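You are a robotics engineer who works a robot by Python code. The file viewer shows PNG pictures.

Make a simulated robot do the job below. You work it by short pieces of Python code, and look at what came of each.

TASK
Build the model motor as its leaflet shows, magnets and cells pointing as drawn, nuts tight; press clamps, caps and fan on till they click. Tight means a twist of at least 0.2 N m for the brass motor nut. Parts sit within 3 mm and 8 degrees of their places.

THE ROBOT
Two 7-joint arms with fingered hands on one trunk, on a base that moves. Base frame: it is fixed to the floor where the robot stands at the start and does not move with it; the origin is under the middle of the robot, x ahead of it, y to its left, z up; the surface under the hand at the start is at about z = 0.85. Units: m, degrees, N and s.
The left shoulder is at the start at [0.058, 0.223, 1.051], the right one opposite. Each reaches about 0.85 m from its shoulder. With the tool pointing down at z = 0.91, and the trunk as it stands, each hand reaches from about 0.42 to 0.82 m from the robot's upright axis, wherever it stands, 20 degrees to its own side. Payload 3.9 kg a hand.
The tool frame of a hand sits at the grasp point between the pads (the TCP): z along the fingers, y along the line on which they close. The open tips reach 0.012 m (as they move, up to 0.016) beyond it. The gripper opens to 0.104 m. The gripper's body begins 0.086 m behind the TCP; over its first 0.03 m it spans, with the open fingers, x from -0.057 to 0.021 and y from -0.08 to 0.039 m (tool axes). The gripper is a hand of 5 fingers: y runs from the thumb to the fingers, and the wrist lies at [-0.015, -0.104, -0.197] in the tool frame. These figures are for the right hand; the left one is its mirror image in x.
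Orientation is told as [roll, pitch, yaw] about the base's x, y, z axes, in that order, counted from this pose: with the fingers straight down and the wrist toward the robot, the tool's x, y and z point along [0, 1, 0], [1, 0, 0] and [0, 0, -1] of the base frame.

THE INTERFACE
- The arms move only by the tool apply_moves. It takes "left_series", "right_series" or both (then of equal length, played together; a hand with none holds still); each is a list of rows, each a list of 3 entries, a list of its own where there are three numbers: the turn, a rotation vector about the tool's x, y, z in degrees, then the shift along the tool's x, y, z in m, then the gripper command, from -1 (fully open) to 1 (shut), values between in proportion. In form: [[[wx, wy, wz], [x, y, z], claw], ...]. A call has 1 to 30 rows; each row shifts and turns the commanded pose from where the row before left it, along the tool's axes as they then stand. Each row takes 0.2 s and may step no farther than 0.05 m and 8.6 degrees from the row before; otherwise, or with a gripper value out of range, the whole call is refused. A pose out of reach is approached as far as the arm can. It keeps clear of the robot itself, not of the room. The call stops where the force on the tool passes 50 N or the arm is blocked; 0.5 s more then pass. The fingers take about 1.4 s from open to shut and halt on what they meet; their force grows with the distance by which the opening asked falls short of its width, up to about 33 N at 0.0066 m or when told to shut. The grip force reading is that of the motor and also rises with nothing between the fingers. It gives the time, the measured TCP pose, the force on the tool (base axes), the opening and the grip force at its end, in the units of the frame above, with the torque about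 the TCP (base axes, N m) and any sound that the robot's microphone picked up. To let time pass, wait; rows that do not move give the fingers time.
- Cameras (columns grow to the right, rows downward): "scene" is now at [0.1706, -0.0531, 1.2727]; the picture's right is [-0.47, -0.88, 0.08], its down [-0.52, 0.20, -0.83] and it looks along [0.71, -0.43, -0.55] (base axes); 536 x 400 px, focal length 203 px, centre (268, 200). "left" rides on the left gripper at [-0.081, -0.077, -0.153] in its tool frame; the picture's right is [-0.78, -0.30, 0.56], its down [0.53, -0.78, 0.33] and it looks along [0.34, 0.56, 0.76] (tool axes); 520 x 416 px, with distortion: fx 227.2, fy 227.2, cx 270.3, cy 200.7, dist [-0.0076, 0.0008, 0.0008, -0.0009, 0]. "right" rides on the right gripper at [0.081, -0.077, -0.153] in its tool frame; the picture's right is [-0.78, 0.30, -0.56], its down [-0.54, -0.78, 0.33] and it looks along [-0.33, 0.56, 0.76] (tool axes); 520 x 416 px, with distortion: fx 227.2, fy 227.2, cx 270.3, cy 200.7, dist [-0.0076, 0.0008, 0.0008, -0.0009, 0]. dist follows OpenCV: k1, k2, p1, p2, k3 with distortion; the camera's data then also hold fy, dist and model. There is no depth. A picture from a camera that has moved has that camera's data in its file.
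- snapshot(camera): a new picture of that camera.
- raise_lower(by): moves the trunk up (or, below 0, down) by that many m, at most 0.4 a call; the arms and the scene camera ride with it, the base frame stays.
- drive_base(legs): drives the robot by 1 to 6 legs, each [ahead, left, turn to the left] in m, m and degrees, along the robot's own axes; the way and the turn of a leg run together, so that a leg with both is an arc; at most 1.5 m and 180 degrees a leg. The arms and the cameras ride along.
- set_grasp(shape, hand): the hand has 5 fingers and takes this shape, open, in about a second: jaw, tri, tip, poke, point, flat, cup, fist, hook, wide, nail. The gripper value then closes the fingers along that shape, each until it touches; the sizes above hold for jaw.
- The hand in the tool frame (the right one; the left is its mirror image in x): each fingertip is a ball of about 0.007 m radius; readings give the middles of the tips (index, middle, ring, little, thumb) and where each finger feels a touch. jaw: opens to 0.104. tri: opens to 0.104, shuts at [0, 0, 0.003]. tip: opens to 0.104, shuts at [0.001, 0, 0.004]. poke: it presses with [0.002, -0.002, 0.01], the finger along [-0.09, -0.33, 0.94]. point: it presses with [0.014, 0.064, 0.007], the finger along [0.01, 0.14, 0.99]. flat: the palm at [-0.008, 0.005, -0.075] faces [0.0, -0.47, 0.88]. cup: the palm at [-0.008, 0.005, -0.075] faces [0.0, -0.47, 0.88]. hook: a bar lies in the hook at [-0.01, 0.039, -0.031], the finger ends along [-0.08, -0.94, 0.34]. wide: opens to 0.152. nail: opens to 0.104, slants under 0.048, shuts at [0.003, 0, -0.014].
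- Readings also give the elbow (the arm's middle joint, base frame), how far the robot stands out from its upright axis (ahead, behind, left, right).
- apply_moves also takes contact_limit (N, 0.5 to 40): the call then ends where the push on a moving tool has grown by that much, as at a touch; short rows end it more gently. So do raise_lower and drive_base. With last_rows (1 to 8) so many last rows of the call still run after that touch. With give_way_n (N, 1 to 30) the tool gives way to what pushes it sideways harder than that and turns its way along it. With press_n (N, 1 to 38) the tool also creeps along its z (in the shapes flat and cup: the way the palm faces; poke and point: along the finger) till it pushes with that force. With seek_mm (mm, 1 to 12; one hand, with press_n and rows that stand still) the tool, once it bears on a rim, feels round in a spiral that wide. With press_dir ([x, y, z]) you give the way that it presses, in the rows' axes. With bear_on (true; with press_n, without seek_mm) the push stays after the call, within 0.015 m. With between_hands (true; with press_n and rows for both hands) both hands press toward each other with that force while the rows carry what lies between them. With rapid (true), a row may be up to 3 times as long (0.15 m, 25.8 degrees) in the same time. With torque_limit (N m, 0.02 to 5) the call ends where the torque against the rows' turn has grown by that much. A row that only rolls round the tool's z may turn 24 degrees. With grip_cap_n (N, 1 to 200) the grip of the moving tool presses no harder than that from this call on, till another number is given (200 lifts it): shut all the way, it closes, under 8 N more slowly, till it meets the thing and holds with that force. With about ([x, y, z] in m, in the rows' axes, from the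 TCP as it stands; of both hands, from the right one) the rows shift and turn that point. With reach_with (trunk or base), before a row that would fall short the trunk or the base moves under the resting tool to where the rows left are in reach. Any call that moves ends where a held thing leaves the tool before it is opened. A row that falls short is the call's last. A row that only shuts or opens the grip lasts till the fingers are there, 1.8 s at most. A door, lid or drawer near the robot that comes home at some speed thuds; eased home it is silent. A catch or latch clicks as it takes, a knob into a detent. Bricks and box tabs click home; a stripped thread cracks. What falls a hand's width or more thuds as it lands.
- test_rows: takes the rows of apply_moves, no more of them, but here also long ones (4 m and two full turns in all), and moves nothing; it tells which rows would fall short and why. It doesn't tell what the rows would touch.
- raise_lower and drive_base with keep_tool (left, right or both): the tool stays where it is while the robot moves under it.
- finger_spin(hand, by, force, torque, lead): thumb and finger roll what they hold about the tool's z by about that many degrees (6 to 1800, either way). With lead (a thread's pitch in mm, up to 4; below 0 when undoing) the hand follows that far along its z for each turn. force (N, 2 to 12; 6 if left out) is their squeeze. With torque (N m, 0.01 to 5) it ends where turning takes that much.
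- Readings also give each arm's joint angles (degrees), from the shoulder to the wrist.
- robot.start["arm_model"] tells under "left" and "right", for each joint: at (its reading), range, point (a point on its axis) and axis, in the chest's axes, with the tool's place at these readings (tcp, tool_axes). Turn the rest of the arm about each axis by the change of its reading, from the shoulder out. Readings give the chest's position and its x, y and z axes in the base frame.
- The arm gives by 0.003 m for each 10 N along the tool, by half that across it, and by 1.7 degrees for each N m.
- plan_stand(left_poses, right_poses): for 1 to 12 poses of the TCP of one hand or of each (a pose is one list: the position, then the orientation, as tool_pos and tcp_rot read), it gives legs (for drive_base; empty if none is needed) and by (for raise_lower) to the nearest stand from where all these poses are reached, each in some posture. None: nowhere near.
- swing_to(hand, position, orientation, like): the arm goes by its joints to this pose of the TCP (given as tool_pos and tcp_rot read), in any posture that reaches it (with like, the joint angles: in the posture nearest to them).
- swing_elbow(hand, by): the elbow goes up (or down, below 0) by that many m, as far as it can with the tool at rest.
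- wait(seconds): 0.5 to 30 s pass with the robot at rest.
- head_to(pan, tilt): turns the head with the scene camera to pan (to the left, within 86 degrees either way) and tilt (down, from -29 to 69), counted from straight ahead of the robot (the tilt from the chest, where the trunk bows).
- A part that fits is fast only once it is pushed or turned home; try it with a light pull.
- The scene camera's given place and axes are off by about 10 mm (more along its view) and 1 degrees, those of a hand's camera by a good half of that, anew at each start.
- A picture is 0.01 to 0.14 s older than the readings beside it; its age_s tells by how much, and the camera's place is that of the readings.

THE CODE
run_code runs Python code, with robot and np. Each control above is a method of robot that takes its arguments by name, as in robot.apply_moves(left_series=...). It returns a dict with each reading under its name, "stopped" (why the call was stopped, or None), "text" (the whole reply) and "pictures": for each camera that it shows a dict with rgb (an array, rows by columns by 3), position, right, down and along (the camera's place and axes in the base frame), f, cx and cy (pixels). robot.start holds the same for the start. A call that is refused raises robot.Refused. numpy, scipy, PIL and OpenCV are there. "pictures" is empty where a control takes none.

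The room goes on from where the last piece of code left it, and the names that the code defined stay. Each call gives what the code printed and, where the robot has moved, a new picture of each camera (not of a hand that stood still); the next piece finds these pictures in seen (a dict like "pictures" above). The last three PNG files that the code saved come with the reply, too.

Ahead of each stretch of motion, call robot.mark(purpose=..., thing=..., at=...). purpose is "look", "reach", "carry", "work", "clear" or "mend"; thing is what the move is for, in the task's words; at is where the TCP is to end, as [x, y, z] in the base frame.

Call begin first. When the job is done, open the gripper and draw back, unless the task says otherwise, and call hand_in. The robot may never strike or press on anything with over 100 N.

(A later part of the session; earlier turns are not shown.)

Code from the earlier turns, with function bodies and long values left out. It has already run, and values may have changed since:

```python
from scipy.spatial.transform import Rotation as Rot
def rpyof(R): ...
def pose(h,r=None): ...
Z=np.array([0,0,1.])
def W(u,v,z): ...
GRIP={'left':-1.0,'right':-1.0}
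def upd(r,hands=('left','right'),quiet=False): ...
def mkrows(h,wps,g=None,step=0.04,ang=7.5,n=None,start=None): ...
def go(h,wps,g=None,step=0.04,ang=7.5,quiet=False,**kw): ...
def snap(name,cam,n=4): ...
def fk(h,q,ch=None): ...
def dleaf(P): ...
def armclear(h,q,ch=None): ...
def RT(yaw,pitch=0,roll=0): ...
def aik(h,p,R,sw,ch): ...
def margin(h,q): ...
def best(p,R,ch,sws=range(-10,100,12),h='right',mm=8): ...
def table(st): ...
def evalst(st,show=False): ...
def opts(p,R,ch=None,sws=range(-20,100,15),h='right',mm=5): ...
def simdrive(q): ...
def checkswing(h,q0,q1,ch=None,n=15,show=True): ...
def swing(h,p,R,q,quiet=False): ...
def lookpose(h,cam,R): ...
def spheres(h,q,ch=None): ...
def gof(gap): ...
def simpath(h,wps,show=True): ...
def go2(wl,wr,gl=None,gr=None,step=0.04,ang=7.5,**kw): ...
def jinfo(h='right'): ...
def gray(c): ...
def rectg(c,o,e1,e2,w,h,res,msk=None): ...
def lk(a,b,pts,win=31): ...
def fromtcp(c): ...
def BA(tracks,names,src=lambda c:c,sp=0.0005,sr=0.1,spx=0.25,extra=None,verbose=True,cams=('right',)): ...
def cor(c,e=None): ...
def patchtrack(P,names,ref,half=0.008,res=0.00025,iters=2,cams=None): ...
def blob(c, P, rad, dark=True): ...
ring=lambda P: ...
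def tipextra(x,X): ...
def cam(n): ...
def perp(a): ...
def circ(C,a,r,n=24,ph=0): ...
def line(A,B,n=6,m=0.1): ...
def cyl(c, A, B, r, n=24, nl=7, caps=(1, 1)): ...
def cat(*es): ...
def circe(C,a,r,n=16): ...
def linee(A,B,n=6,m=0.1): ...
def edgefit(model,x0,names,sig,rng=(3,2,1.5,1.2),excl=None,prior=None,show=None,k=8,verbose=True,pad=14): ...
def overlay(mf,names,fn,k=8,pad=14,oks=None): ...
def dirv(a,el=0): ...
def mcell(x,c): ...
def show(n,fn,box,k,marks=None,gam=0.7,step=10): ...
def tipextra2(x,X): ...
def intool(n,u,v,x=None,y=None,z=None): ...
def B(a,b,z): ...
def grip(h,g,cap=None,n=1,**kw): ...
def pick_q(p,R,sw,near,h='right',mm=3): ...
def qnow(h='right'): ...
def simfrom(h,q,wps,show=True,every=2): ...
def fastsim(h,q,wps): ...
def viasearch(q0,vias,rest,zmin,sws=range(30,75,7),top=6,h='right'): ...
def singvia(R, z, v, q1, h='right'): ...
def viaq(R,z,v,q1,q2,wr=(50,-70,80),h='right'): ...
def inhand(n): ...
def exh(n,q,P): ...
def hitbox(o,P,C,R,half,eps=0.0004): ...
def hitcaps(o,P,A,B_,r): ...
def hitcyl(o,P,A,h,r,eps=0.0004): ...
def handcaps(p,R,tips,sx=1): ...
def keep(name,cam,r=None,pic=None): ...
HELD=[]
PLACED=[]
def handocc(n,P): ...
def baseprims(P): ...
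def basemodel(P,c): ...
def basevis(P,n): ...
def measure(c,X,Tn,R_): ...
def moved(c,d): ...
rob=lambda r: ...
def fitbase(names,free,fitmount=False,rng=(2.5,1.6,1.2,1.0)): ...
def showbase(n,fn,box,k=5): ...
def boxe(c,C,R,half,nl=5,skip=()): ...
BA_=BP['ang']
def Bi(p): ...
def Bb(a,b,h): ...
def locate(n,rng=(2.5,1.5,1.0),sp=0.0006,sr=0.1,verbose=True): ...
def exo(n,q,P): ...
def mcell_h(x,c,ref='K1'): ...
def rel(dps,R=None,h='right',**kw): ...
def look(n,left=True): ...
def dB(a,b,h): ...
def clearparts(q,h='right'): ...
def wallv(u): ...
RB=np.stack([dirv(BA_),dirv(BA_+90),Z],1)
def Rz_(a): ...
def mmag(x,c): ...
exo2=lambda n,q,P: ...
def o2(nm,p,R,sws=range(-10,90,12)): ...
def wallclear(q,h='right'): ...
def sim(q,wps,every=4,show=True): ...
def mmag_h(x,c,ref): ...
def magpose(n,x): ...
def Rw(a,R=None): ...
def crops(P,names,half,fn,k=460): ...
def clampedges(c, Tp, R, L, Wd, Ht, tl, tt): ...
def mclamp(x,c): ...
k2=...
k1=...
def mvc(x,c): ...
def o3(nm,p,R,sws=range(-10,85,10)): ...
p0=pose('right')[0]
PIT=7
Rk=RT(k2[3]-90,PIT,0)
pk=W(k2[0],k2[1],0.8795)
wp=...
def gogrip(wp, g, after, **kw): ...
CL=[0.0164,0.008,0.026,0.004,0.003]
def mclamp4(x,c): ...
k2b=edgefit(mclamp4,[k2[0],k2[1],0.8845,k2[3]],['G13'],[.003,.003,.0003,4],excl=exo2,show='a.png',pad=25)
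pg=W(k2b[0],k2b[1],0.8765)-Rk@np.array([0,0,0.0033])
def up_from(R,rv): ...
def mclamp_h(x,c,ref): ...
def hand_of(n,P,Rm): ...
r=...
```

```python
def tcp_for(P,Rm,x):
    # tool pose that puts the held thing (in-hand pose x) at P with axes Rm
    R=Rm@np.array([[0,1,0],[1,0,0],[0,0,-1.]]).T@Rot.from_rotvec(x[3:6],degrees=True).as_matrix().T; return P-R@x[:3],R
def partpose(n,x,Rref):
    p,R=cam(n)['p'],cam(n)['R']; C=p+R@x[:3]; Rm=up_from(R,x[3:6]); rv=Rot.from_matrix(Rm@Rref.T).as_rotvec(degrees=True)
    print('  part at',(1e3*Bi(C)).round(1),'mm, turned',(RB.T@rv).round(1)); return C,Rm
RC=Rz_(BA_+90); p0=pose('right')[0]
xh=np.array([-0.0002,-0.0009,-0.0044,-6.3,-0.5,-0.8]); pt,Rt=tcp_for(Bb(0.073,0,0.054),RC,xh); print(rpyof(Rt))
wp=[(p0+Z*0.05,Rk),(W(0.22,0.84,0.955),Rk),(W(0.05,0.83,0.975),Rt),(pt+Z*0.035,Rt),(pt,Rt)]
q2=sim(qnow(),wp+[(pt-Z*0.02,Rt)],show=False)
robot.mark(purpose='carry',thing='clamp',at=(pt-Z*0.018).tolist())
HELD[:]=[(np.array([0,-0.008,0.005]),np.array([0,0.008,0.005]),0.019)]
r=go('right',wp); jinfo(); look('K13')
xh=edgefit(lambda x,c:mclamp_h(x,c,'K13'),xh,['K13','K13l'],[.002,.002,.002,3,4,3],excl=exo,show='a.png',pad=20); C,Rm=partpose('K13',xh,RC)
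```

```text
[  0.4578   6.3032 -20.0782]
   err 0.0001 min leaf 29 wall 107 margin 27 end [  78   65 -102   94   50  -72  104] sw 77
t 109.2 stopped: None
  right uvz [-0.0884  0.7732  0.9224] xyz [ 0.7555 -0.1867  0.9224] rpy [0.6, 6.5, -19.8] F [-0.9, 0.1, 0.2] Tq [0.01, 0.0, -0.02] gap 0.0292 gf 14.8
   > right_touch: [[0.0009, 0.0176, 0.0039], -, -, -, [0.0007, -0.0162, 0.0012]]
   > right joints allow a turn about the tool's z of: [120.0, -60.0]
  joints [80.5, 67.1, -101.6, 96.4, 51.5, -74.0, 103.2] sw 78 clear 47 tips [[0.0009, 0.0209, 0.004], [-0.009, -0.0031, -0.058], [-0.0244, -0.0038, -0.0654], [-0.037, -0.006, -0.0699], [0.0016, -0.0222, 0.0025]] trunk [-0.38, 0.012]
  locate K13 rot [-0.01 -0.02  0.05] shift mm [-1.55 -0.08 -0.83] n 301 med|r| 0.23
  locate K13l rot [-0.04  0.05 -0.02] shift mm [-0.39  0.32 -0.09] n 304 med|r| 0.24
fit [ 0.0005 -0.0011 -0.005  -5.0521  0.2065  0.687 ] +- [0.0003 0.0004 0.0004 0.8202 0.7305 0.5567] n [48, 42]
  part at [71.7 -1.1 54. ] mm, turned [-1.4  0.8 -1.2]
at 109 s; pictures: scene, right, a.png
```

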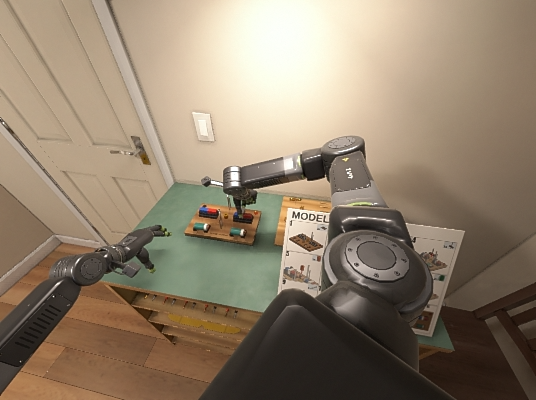

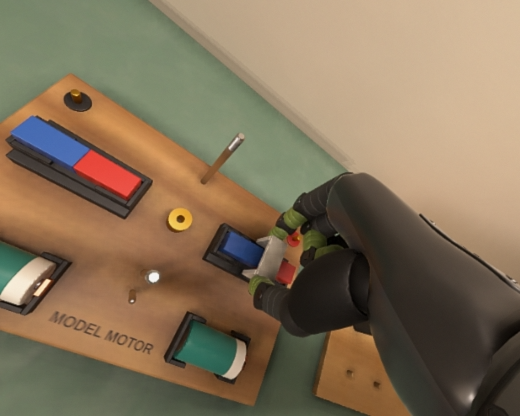

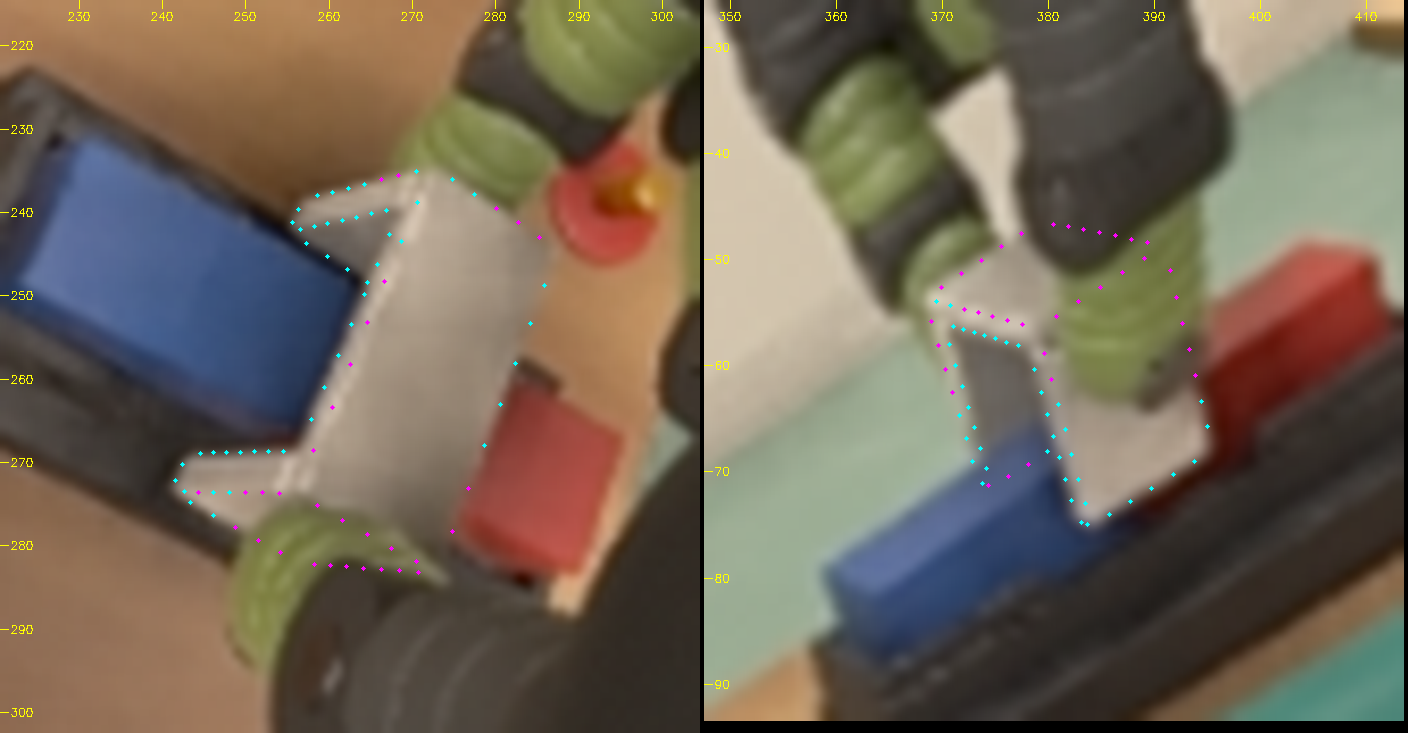

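```python
def servo(n,x,targets,Rm,gain=1.0,**kw):
    # move so that the held thing goes through the target points (model frame) with axes Rm
    p,R=pose('right'); c=cam(n); wps=[]
    for P in targets:
        pt,Rt=tcp_for(P,Rm,x); rv=Rot.from_matrix(Rt@c['R'].T).as_rotvec()*gain; Rd=Rot.from_rotvec(rv).as_matrix(); pt=P-Rd@c['R']@x[:3]
        wps.append((p+pt-c['p'],Rd@R))
    return go('right',wps,**kw)
r=servo('K13',xh,[Bb(0.073,0,0.051),Bb(0.073,0,0.034)],RC,0.8,step=0.004,ang=2,contact_limit=4); jinfo(); look('K14')
xh=edgefit(lambda x,c:mclamp_h(x,c,'K14'),xh,['K14','K14l'],[.002,.002,.002,3,4,3],excl=exo,show='a.png',pad=20); C,Rm=partpose('K14',xh,RC)
```

```text
t 111.3 stopped: stopped in row 7 (right hand): the force on the tool changed by as much as was asked; the commanded pose now lies on the row's line, as far along as the tool got
  right uvz [-0.0877  0.7741  0.9062] xyz [ 0.7561 -0.1876  0.9062] rpy [-0.3, 5.3, -18.9] F [0.5, -0.6, 2.1] Tq [-0.02, -0.07, -0.02] gap 0.0296 gf 15.3
   > right_touch: [[0.0007, 0.0162, 0.0036], -, -, -, [0.0005, -0.0171, 0.0019]]
   > right joints allow a turn about the tool's z of: [110.0, -60.0]
   > heard: snap
   > stopped in row 7 (right hand): the force on the tool changed by as much as was asked; the commanded pose now lies on the row's line, as far along as the tool got
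  joints [78.5, 66.0, -102.2, 95.3, 49.3, -72.7, 103.8] sw 77 clear 38 tips [[0.001, 0.0202, 0.0044], [-0.009, -0.0031, -0.058], [-0.0244, -0.0038, -0.0654], [-0.037, -0.006, -0.0699], [0.0016, -0.0222, 0.0025]] trunk [-0.378, 0.013]
  locate K14 rot [0.   0.05 0.05] shift mm [-0.98  0.19 -1.02] n 281 med|r| 0.23
  locate K14l rot [-0.02  0.05 -0.  ] shift mm [-0.45  0.23 -0.15] n 289 med|r| 0.24
fit [ 0.0005 -0.0013 -0.0056 -4.579   0.1407  0.8542] +- [0.0003 0.0004 0.0004 1.0788 0.9168 0.6917] n [43, 37]
  part at [72.9 -0.2 38.2] mm, turned [-0.8 -0.2 -0.4]
at 111 s; pictures: scene, right, a.png
```

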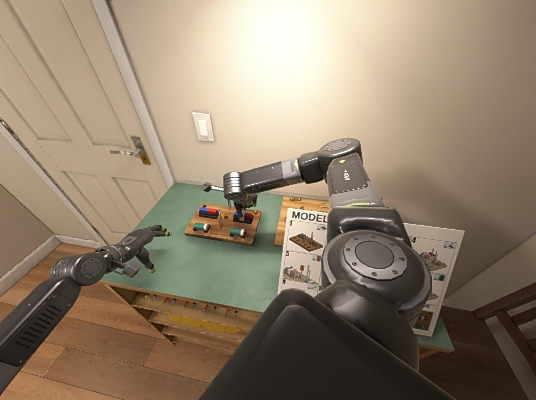

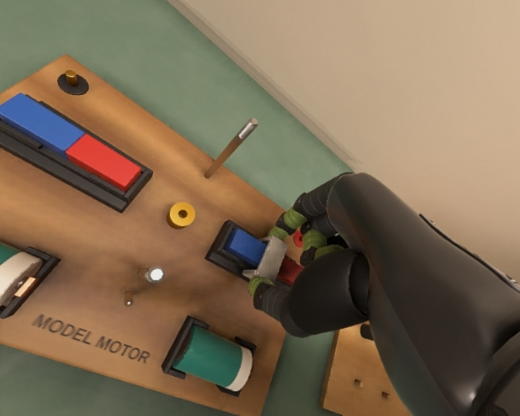

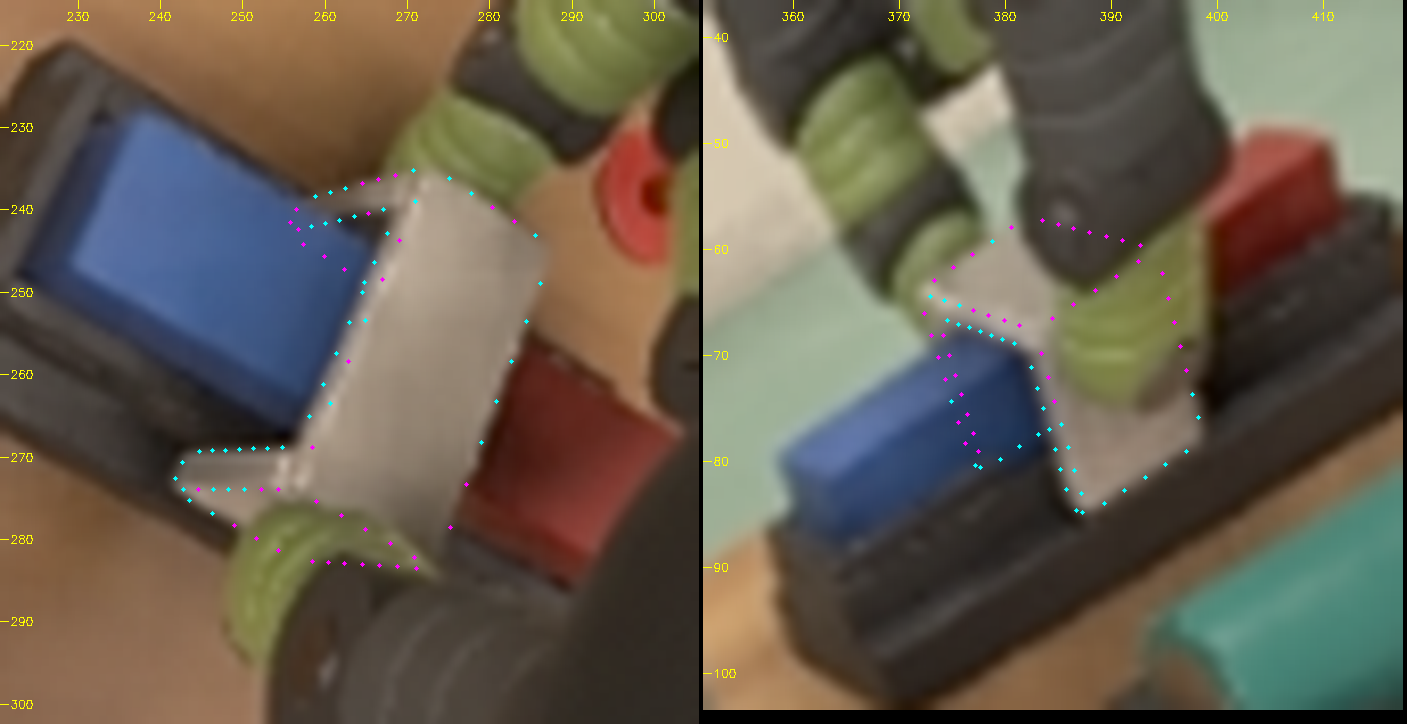

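```python
robot.mark(purpose='work',thing='clamp',at=(pose('right')[0]-Z*0.002).tolist())
r=rel([dB(0,0,-6)],step=0.002,contact_limit=10); look('K15')
xh=edgefit(lambda x,c:mclamp_h(x,c,'K15'),xh,['K15','K15l'],[.002,.002,.002,3,4,3],excl=exo,show='a.png',pad=20); C,Rm=partpose('K15',xh,RC)
```

```text
t 112.5 stopped: None
  right uvz [-0.0885  0.7733  0.9042] xyz [ 0.7556 -0.1866  0.9042] rpy [0.0, 5.2, -18.9] F [-1.1, -2.0, 8.8] Tq [0.02, 0.0, -0.02] gap 0.03 gf 14.9
   > right_touch: [[0.0007, 0.0168, 0.0046], -, -, -, [0.0005, -0.0168, 0.0025]]
   > right joints allow a turn about the tool's z of: [110.0, -60.0]
  locate K15 rot [-0.06  0.03  0.02] shift mm [-0.54  1.39 -0.31] n 286 med|r| 0.22
  locate K15l rot [-0.04  0.03  0.04] shift mm [-0.85  0.64  0.05] n 291 med|r| 0.23
fit [ 0.0005 -0.002  -0.0069 -4.5238 -0.5867  0.8283] +- [0.0002 0.0003 0.0004 1.0243 0.8703 0.7329] n [41, 43]
  part at [72.6 -0.4 38.2] mm, turned [-0.7 -0.7 -0.4]
at 112 s; pictures: scene, a.png
```

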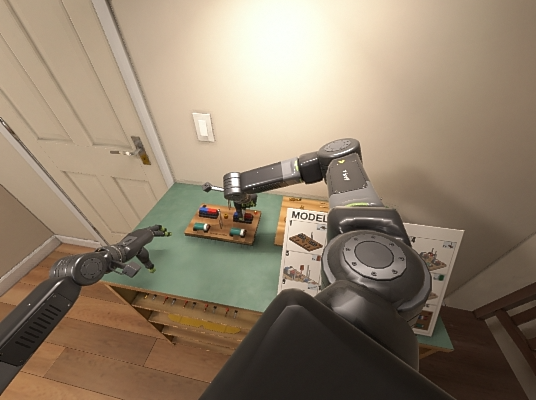

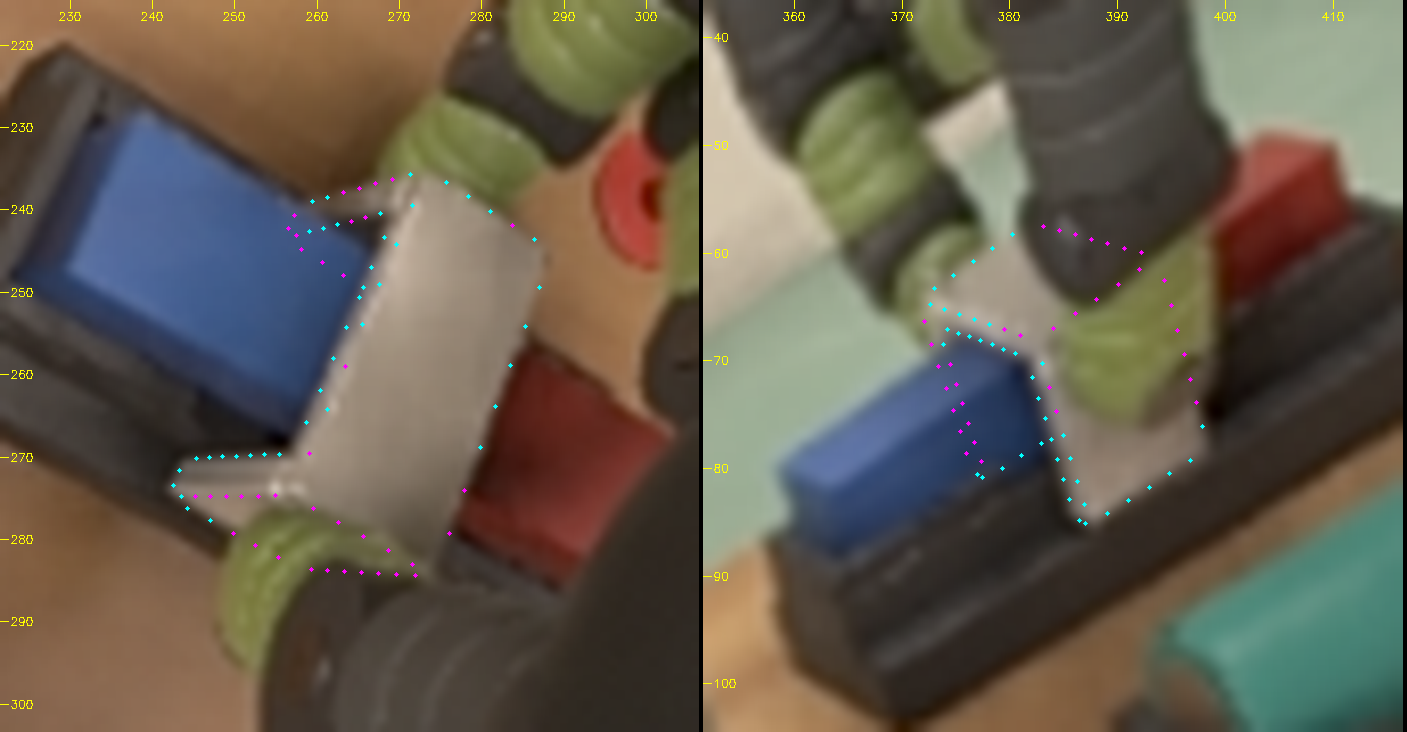

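```python
def still(n=3,h='right'):
    return robot.apply_moves(**{h+'_series':[[[0,0,0],[0,0,0],float(GRIP[h])]]*n})
def pull(mm,lim=None):
    R=pose('right')[1]; d=(R.T@(Z*mm*1e-3/3)).tolist(); rows=[[[0,0,0],d,GRIP['right']]]*3+[[[0,0,0],[0,0,0],GRIP['right']]]*3
    return upd(robot.apply_moves(right_series=rows,**({'contact_limit':lim} if lim else {})),('right',))
r=pull(5.5); look('K16')
xh=edgefit(lambda x,c:mclamp_h(x,c,'K16'),xh,['K16','K16l'],[.002,.002,.002,3,4,3],excl=exo); C,Rm=partpose('K16',xh,RC)
```

```text
t 113.9 stopped: None
  right uvz [-0.0888  0.7733  0.9052] xyz [ 0.7558 -0.1863  0.9052] rpy [-0.3, 5.4, -18.8] F [2.2, -0.4, 3.0] Tq [-0.02, 0.01, -0.02] gap 0.029 gf 15.1
   > left_mean force: [0.17, -0.12, -0.04]
   > right_mean force: [1.33, -0.86, 2.34]
   > right_touch: [[0.0013, 0.0159, 0.0038], -, -, -, [0.0001, -0.0172, 0.0019]]
   > right joints allow a turn about the tool's z of: [110.0, -60.0]
  locate K16 rot [ 0.01 -0.   -0.08] shift mm [-0.03  1.03 -0.2 ] n 280 med|r| 0.23
  locate K16l rot [-0.06  0.03 -0.01] shift mm [-0.61 -0.08  0.29] n 287 med|r| 0.23
fit [ 0.0005 -0.0017 -0.0058 -5.3256 -0.1773  1.0385] +- [0.0003 0.0003 0.0004 0.9784 0.8584 0.7413] n [42, 39]
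  part at [72.8 -0.4 38.2] mm, turned [-0.1 -0.5 -0.6]
at 114 s; pictures: scene
```

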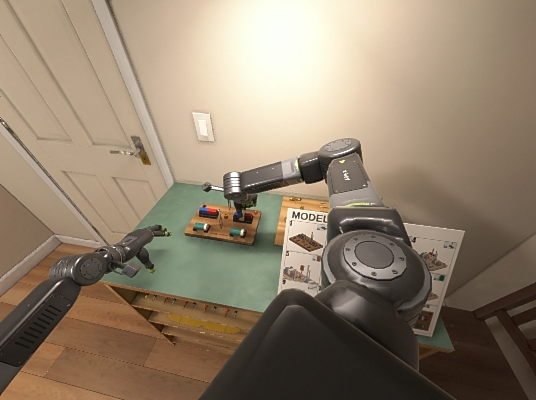

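```python
r=pull(4.5); look('K16')
xh=edgefit(lambda x,c:mclamp_h(x,c,'K16'),xh,['K16','K16l'],[.002,.002,.002,3,4,3],excl=exo); C,Rm=partpose('K16',xh,RC)
```

```text
t 115.8 stopped: None
  right uvz [-0.088   0.7736  0.9089] xyz [ 0.7557 -0.1872  0.9089] rpy [-0.2, 5.3, -18.9] F [0.0, 0.2, -0.1] Tq [-0.02, 0.01, -0.01] gap 0.0281 gf 15.1
   > left_mean force: [-0.22, -0.03, -0.02]
   > right_mean force: [0.12, 0.09, -1.4]
   > right_touch: [[0.0015, 0.0164, 0.0043], -, -, -, [-0.0004, -0.0169, 0.0031]]
   > right joints allow a turn about the tool's z of: [120.0, -60.0]
   > heard: pop
  locate K16 rot [-0.03  0.06  0.06] shift mm [-0.18  0.58 -0.47] n 289 med|r| 0.23
  locate K16l rot [-0.06  0.02 -0.01] shift mm [-0.56 -0.04  0.29] n 287 med|r| 0.22
fit [ 0.0002 -0.0013 -0.0048 -5.004   0.6062  0.3793] +- [0.0003 0.0004 0.0004 1.0192 0.7839 0.6966] n [45, 43]
  part at [73.8 -0.4 40.6] mm, turned [-0.3  0.3  0.1]
at 116 s; pictures: scene, right
```

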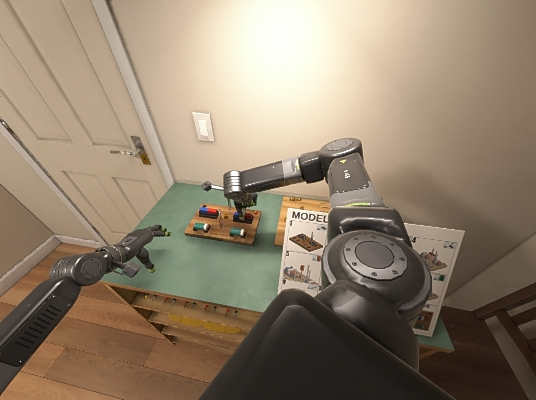

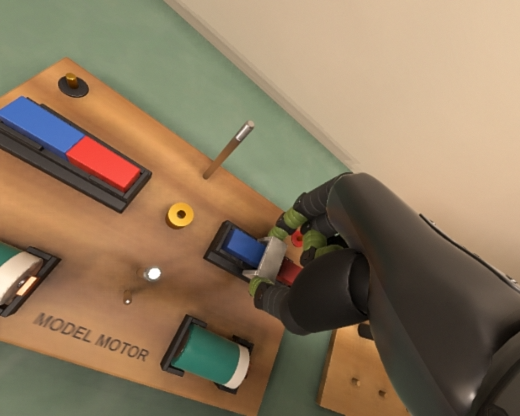

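```python
robot.mark(purpose='work',thing='clamp',at=(pose('right')[0]-Z*0.006).tolist())
r=servo('K16',xh,[Bb(0.073,0,0.046),Bb(0.073,0,0.039)],RC,0.8,step=0.004,ang=2,grip_cap_n=25)
def press(F,n=10,d=None,**kw):
    R=pose('right')[1]; d=-Z if d is None else d
    return upd(robot.apply_moves(right_series=[[[0,0,0],[0,0,0],float(GRIP['right'])]]*n,press_n=F,press_dir=(R.T@d).tolist(),**kw),('right',))
r=press(20,10); look('K17')
xh=edgefit(lambda x,c:mclamp_h(x,c,'K17'),xh,['K17','K17l'],[.002,.002,.003,3,4,3],excl=exo,show='a.png',pad=20); C,Rm=partpose('K17',xh,RC)
```

```text
t 117.1 stopped: None
  right uvz [-0.0888  0.7736  0.9067] xyz [ 0.756  -0.1864  0.9067] rpy [-0.3, 5.0, -18.9] F [-2.5, -0.2, 0.6] Tq [0.03, 0.03, -0.03] gap 0.0264 gf 25.0
   > right_touch: [[0.0014, 0.0167, 0.0042], -, -, -, [0.0003, -0.0169, 0.0033]]
   > right joints allow a turn about the tool's z of: [110.0, -60.0]
t 119.3 stopped: None
  right uvz [-0.0902  0.7742  0.9033] xyz [ 0.7571 -0.1853  0.9033] rpy [0.1, 4.7, -19.1] F [-2.0, -1.2, 19.6] Tq [0.03, 0.04, -0.04] gap 0.0264 gf 24.8
   > left_mean force: [-0.05, -0.17, -0.32]
   > right_mean force: [-2.26, -1.94, 15.89]
   > right_touch: [[-0.0002, 0.0159, 0.0046], -, -, -, [-0.0007, -0.0165, 0.0019]]
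   > right joints allow a turn about the tool's z of: [110.0, -60.0]
   > heard: snap
  locate K17 rot [-0.01  0.04 -0.01] shift mm [0.1  0.3  0.13] n 277 med|r| 0.24
  locate K17l rot [-0.11 -0.   -0.04] shift mm [0.28 0.56 0.82] n 286 med|r| 0.19
fit [-0.0007 -0.0018 -0.0074 -4.3858 -0.6933 -2.2814] +- [0.0002 0.0003 0.0003 0.9595 0.8846 0.7592] n [44, 39]
  part at [72.7 -0.3 38.2] mm, turned [-0.3 -0.5  2.5]
at 119 s; pictures: scene, right, a.png
```

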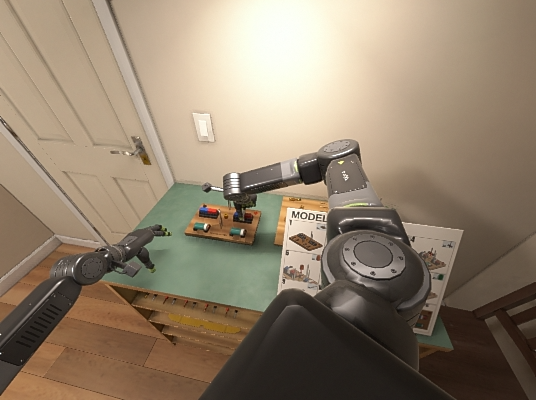

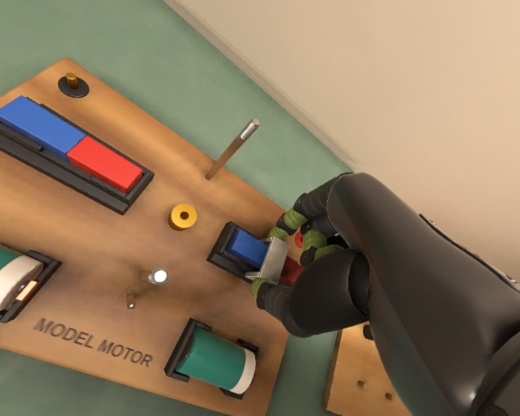

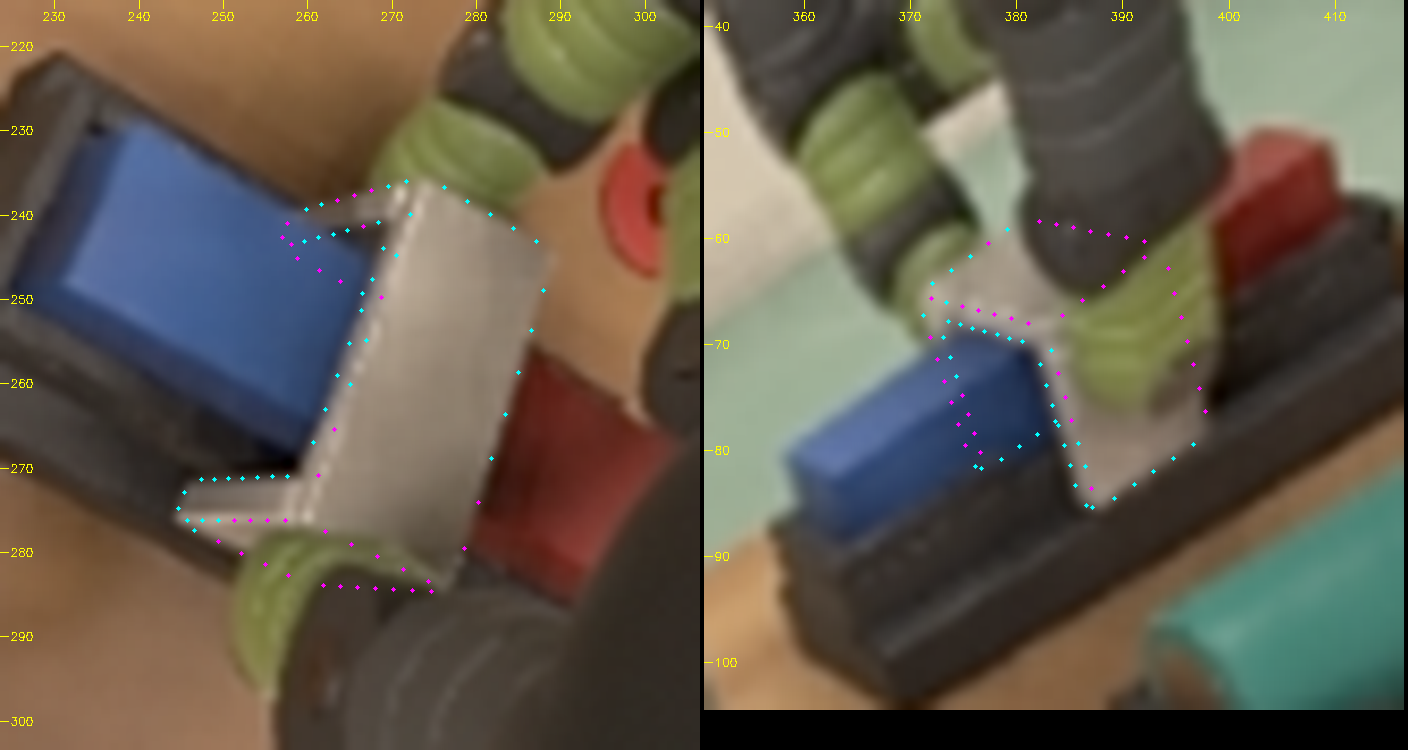

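```python
r=press(1,6)
r=press(4,8,Z); look('K18')
xh=edgefit(lambda x,c:mclamp_h(x,c,'K18'),xh,['K18','K18l'],[.002,.002,.003,3,4,3],excl=exo,show='a.png',pad=20); C,Rm=partpose('K18',xh,RC)
```

```text
t 120.7 stopped: None
  right uvz [-0.0878  0.7732  0.9049] xyz [ 0.7553 -0.1872  0.9049] rpy [-0.4, 5.0, -19.0] F [0.4, 0.6, 1.9] Tq [0.01, -0.06, 0.04] gap 0.0258 gf 25.3
   > left_mean force: [-0.35, 0.01, -0.06]
   > right_mean force: [-0.81, -0.38, 5.75]
   > right_touch: [[0.0007, 0.0158, 0.0041], -, -, -, [-0.0009, -0.0173, 0.002]]
   > right joints allow a turn about the tool's z of: [110.0, -60.0]
t 122.5 stopped: None
  right uvz [-0.0898  0.775   0.9064] xyz [ 0.7577 -0.186   0.9064] rpy [-0.4, 5.0, -19.0] F [-0.9, 1.1, -4.4] Tq [0.01, -0.09, 0.02] gap 0.0249 gf 25.4
   > left_mean force: [0.12, 0.04, -0.05]
   > right_mean force: [0.18, 1.37, -4.49]
   > right_touch: [[0.0007, 0.0158, 0.0036], -, -, -, [-0.0008, -0.0173, 0.0016]]
   > right joints allow a turn about the tool's z of: [110.0, -60.0]
  locate K18 rot [-0.02  0.06  0.  ] shift mm [ 0.51 -0.64 -0.75] n 283 med|r| 0.24
  locate K18l rot [-0.07 -0.   -0.  ] shift mm [0.23 0.55 0.38] n 295 med|r| 0.13
fit [-0.     -0.0014 -0.005  -4.8076 -0.1605 -2.0948] +- [0.0003 0.0004 0.0004 1.0456 0.9482 0.7884] n [40, 37]
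  part at [72.8 -0.3 38.1] mm, turned [-0.3 -0.5  2.4]
at 123 s; pictures: scene, a.png
```

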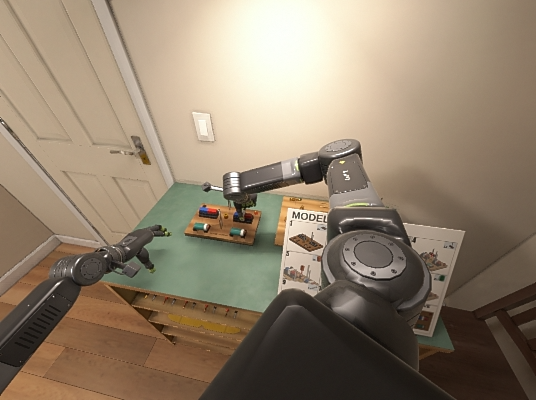

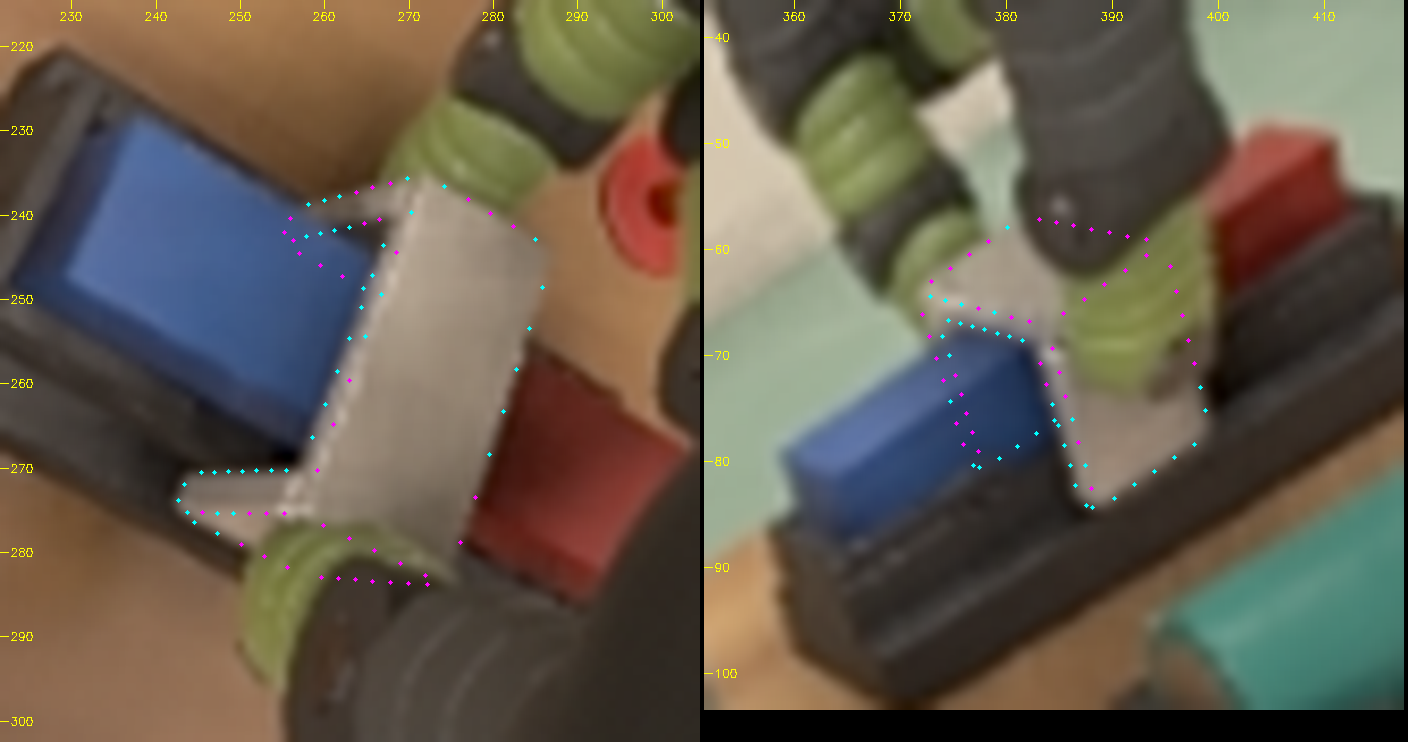

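```python
robot.mark(purpose='clear',thing='clamp',at=(pose('right')[0]+Z*0.04).tolist())
r=grip('right',gof(0.046)); HELD[:]=[]; PLACED.append(('box',Bb(0.073,0,0.025),RB,np.array([0.008,0.0165,0.013])))
p0=pose('right')[0]; Rk=RT(k1[3]-90); pk=W(k1[0],k1[1],0.880)
wp=[(p0+Z*0.04,RT(1,5,0)),(W(0.05,0.85,0.975),RT(-15)),(W(0.27,0.92,0.945),RT(-48)),(pk+Z*0.04,Rk)]
q1=sim(qnow(),wp+[(pk,Rk)],every=5)
q2=sim(q1,[(pk+Z*0.05,Rk),(W(0.2,0.90,0.97),RT(-30)),(W(-0.08,0.80,1.015),RT(0)),(Bb(-0.073,0,0.13),RT(1)),(Bb(-0.073,0,0.033),RT(1))],every=5)
robot.mark(purpose='reach',thing='clamp',at=pk.tolist())
if armclear('right',q1)>0.03:
    r=go('right',wp); jinfo(); snap('G15','right'); snap('G15l','left'); locate('G15l')
    k1b=edgefit(mclamp4,[k1[0],k1[1],0.8845,k1[3]],['G15'],[.003,.003,.0003,4],excl=exo2,show='a.png',pad=25)
```

```text
t 124.9 stopped: None
  right uvz [-0.0888  0.7724  0.9062] xyz [ 0.7549 -0.186   0.9062] rpy [-0.4, 5.1, -19.0] F [-0.2, 0.1, 0.0] Tq [-0.01, -0.01, 0.0] gap 0.0461 gf 0.1
   > left_mean force: [-0.16, -0.02, 0.06]
   > right_mean force: [0.41, -0.06, -0.86]
   > right joints allow a turn about the tool's z of: [110.0, -60.0]
  tips [[-0.0002, 0.0305, 0.0044], [-0.0086, -0.0041, -0.0482], [-0.0248, -0.0074, -0.056], [-0.0371, -0.007, -0.0627], [-0.0003, -0.0316, 0.0035]]
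   [-0.01   0.817  0.963] yaw   -8 [ 82  79 -99 101  50 -79 103] sw 80 leaf 65 wall 126
   [0.122 0.873 0.965] yaw  -26 [  81   92 -100   99   50  -78  106] sw 77 leaf 81 wall 74
   [0.259 0.916 0.947] yaw  -46 [  79   99 -104   86   55  -73  108] sw 70 leaf 85 wall 39
   [0.332 0.942 0.88 ] yaw  -54 [  74   94 -116   68   65  -58  111] sw 52 leaf 76 wall 19
   err 0.0000 min leaf 46 wall 19 margin 31 end [  74   94 -116   68   65  -58  111] sw 52
   [0.332 0.942 0.922] yaw  -54 [  78   99 -110   73   61  -65  107] sw 62 leaf 84 wall 19
   [0.205 0.902 0.968] yaw  -31 [  81  100 -100   94   51  -73  100] sw 75 leaf 86 wall 48
   [0.069 0.853 0.991] yaw  -16 [ 83  90 -97 103  49 -81 100] sw 81 leaf 86 wall 91
   [-0.067  0.805  1.013] yaw   -1 [ 86  73 -95 101  50 -85  97] sw 85 leaf 84 wall 138
   [-0.21   0.776  1.005] yaw    1 [ 85  49 -94  80  51 -86  97] sw 86 leaf 74 wall 166
   [-0.235  0.771  0.906] yaw    1 [ 76  40 -96  67  47 -75 101] sw 83 leaf 34 wall 170
   err 0.0001 min leaf 34 wall 19 margin 29 end [ 76  40 -96  67  47 -75 101] sw 83
t 128.8 stopped: None
  right uvz [0.3325 0.9427 0.922 ] xyz [ 0.7677 -0.6403  0.922 ] rpy [0.3, 0.0, -74.6] F [0.2, 0.5, -0.5] Tq [-0.01, -0.02, 0.01] gap 0.0461 gf 0.1
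   > right joints allow a turn about the tool's z of: [60.0, -60.0]
  joints [70.6, 99.4, -103.0, 73.9, 61.6, -65.0, 107.7] sw 61 clear 84 tips [[-0.0002, 0.0305, 0.0044], [-0.0087, -0.004, -0.0472], [-0.0248, -0.0069, -0.0553], [-0.0358, -0.0078, -0.062], [-0.0003, -0.0316, 0.0035]] trunk [-0.378, 0.013]
  locate G15l rot [-0.1  -0.05  0.07] shift mm [-0.98  0.98  1.22] n 295 med|r| 0.15
fit [ 0.3332  0.9419  0.8846 35.5599] +- [0.0003 0.0001 0.0005 0.6231] n [71]
at 129 s; pictures: scene, right, a.png
```

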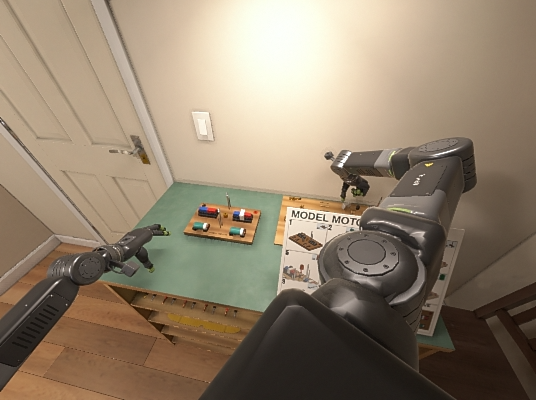

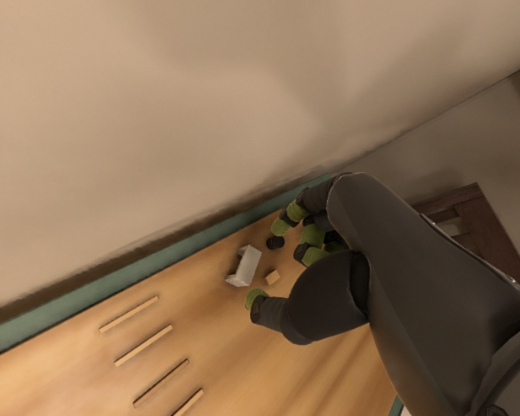

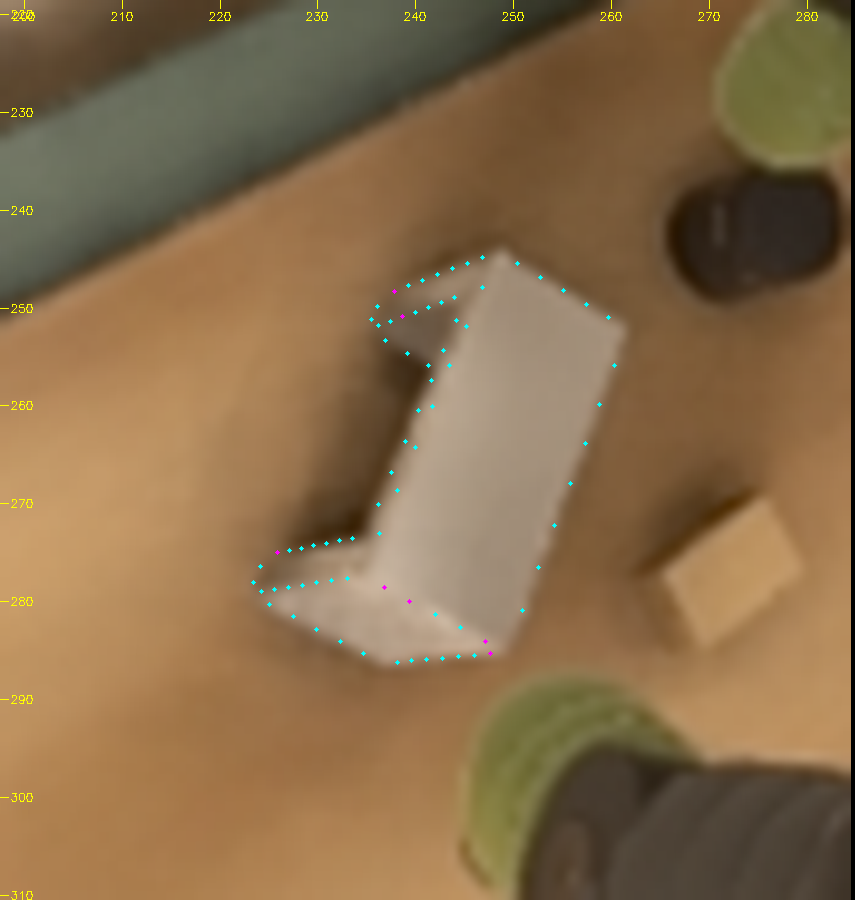

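```python
pg=W(k1b[0]-0.0003,k1b[1],0.877)-Rk@np.array([0,0,0.0033])
r=go('right',[(pg+Z*0.02,Rk),(pg,Rk)],step=0.015); jinfo()
if np.linalg.norm(r['right_ft_force'])<3:
    r=grip('right',1.0,22); snap('G16','right')
    x0=hand_of('G16',W(*k1b[:3]),Rz_(k1b[3])); print(x0)
    xh=edgefit(lambda x,c:mclamp_h(x,c,'G16'),x0,['G16'],[.002,.002,.0007,3,3,3],excl=exo2,show='a.png',pad=25)
    p0=pose('right')[0]
    wa=[(p0+Z*0.05,Rk),(W(0.2,0.90,0.97),RT(-30)),(W(-0.04,0.82,1.02),RT(0))]
    q1=sim(qnow(),wa,show=False)
    q=pick_q(Bb(-0.073,0,0.125),RT(1),52,[105,40,-135,80,70,-70,110]); print(q); o=checkswing('right',q1,q,n=7)
```

```text
t 130.1 stopped: None
  right uvz [0.334  0.944  0.8801] xyz [ 0.7684 -0.6421  0.8801] rpy [-0.3, -0.1, -75.2] F [0.0, -0.6, -0.3] Tq [-0.02, 0.01, -0.01] gap 0.0461 gf 0.1
   > right joints allow a turn about the tool's z of: [50.0, -50.0]
  joints [66.8, 94.3, -108.0, 68.9, 64.5, -58.9, 111.4] sw 53 clear 74 tips [[-0.0002, 0.0305, 0.0044], [-0.0087, -0.004, -0.0472], [-0.0248, -0.0069, -0.0553], [-0.0358, -0.0078, -0.062], [-0.0003, -0.0316, 0.0035]] trunk [-0.374, 0.017]
t 131.7 stopped: None
  right uvz [0.3337 0.9434 0.88  ] xyz [ 0.7679 -0.6416  0.88  ] rpy [-0.4, -0.2, -75.2] F [0.3, 0.4, 1.2] Tq [0.01, 0.01, -0.01] gap 0.0248 gf 22.2
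   > left_mean force: [0.04, 0.23, -0.05]
   > right_mean force: [0.19, -0.11, -0.13]
   > right_touch: [[0.0002, 0.0161, 0.0045], -, -, -, [0.0001, -0.0169, 0.0029]]
   > right joints allow a turn about the tool's z of: [50.0, -50.0]
  tips [[0.0003, 0.0184, 0.0043], [-0.0092, -0.0043, -0.0529], [-0.0253, -0.0066, -0.0614], [-0.0357, -0.0066, -0.067], [0.0001, -0.0218, 0.0029]]
[-0.001  -0.0012 -0.0046  0.1987  0.4006 -0.3606]
fit [-0.001  -0.0012 -0.005  -0.7746  0.8461  0.0003] +- [0.0006 0.0006 0.0011 0.9905 1.0396 0.7849] n [45]
   err 0.0001 min leaf 76 wall 18 margin 31 end [ 80  78 -86 102  49 -84  91] sw 88
[ 107.8576   35.1165 -136.6369   73.2819   76.0709  -65.8463  105.6967]
   u      v      z    leaf   wall   tilt  swivel
 [[-0.04   0.82   1.02   0.076  0.118    nan 87.8  ]
 [-0.082  0.796  0.992  0.076  0.141  4.383 84.759]
 [-0.12   0.776  0.974  0.082  0.161  7.09  80.497]
 [-0.152  0.762  0.964  0.092  0.173  8.016 75.008]
 [-0.181  0.756  0.963  0.108  0.18   7.14  68.346]
 [-0.208  0.76   0.974  0.126  0.177  4.446 60.628]
 [-0.235  0.771  0.998  0.148  0.167    nan 52.019]]
at 132 s; pictures: scene, right, a.png
```

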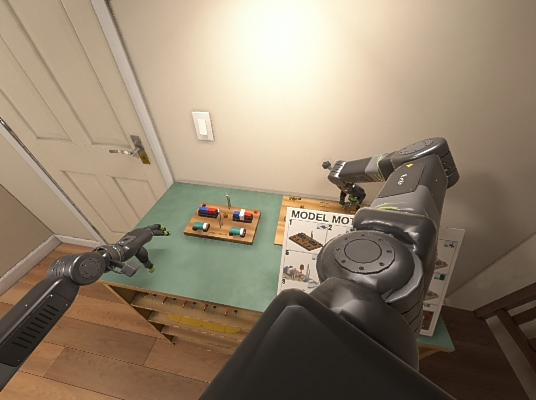

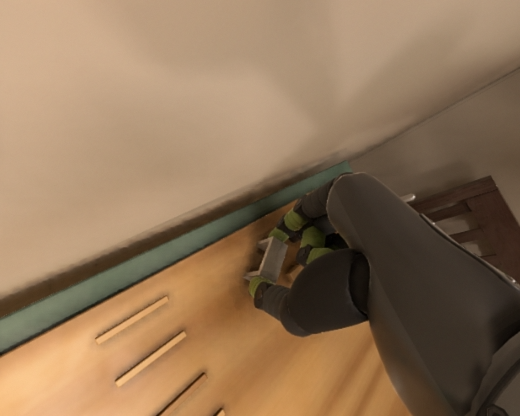

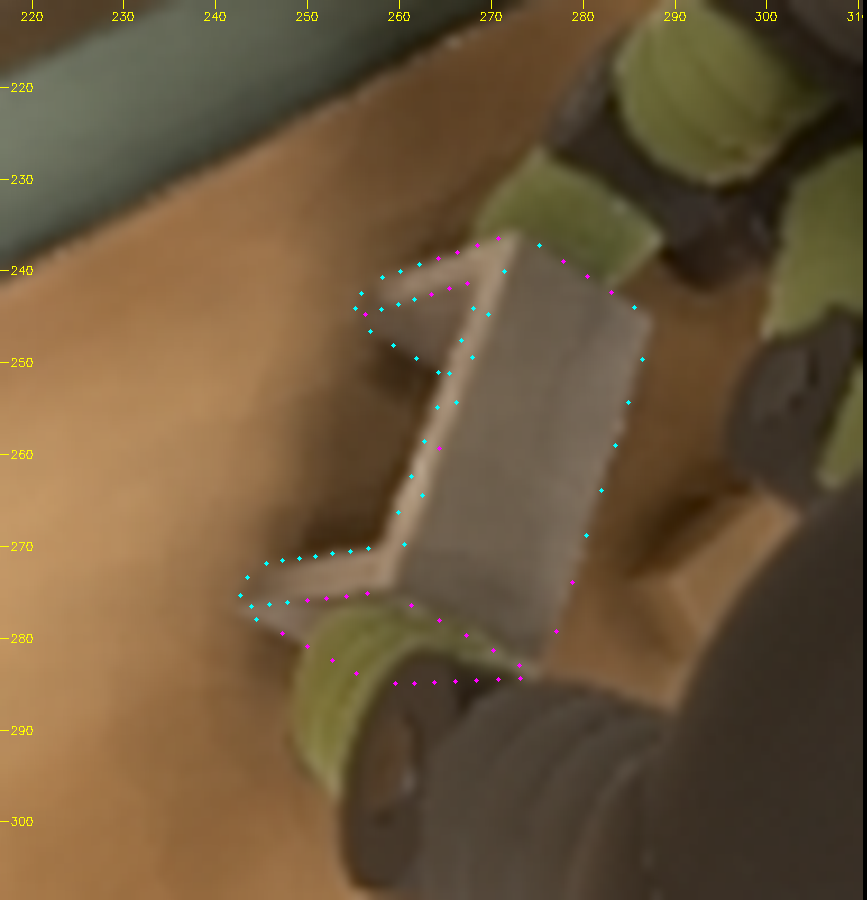

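```python
xh=np.array([-0.001,-0.0012,-0.0048,-0.4,0.5,-0.2]); pt,Rt=tcp_for(Bb(-0.073,0,0.055),RC,xh)
wa=[(p0+Z*0.05,Rk),(W(0.2,0.90,0.97),RT(-30)),(W(-0.08,0.80,1.02),Rt),(pt+Z*0.085,Rt)]
q1=sim(qnow(),wa,show=False)
robot.mark(purpose='carry',thing='clamp',at=(pt-Z*0.017).tolist())
HELD[:]=[(np.array([0,-0.008,0.005]),np.array([0,0.008,0.005]),0.019)]
r=go('right',wa); jinfo()
def elbow_to(sw,h='right'):
    p,R,pts,_=fk(h,qnow(h)); q=pick_q(p,R,sw,qnow(h),h,0); dz=fk(h,q)[2][3][2]-pts[3][2]; print('  elbow by',round(dz,3),q.round())
    r=upd(robot.swing_elbow(hand=h,by=float(dz)),(h,)); jinfo(h); return r
r=elbow_to(58)
```

```text
err 0.0000 min leaf 57 wall 18 margin 26 end [ 82  43 -86  72  48 -88  93] sw 92
t 136.5 stopped: None
  right uvz [-0.2361  0.7684  1.0084] xyz [ 0.8025 -0.0466  1.0084] rpy [-0.1, 0.4, -19.6] F [0.3, 0.1, 0.4] Tq [-0.02, 0.03, -0.02] gap 0.0239 gf 22.4
   > right_touch: [[0.0004, 0.0161, 0.0046], -, -, -, [0.0001, -0.017, 0.0025]]
   > right joints allow a turn about the tool's z of: [60.0, -130.0]
  joints [82.9, 44.2, -87.0, 75.0, 48.9, -88.9, 94.0] sw 91 clear 58 tips [[0.0003, 0.0184, 0.0043], [-0.0081, -0.002, -0.0579], [-0.0246, -0.0044, -0.0644], [-0.0365, -0.0065, -0.0702], [-0.0008, -0.022, 0.0028]] trunk [-0.374, 0.017]
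  elbow by 0.097 [ 107.   38. -130.   75.   73.  -71.  104.]
t 138.2 stopped: None
  right uvz [-0.2361  0.7683  1.0087] xyz [ 0.8024 -0.0465  1.0087] rpy [-0.1, 0.4, -19.6] F [-0.2, 0.7, 1.0] Tq [0.0, -0.04, 0.0] gap 0.0239 gf 21.8
   > right_touch: [[0.0002, 0.0168, 0.0037], -, -, -, [-0.0016, -0.0164, 0.0028]]
  joints [107.6, 37.5, -131.6, 74.9, 73.8, -69.8, 104.6] sw 57 clear 144 tips [[0.0003, 0.0184, 0.0043], [-0.0081, -0.002, -0.0579], [-0.0246, -0.0044, -0.0644], [-0.0365, -0.0065, -0.0702], [-0.0008, -0.022, 0.0028]] trunk [-0.374, 0.017]
at 138 s; pictures: scene, right
```

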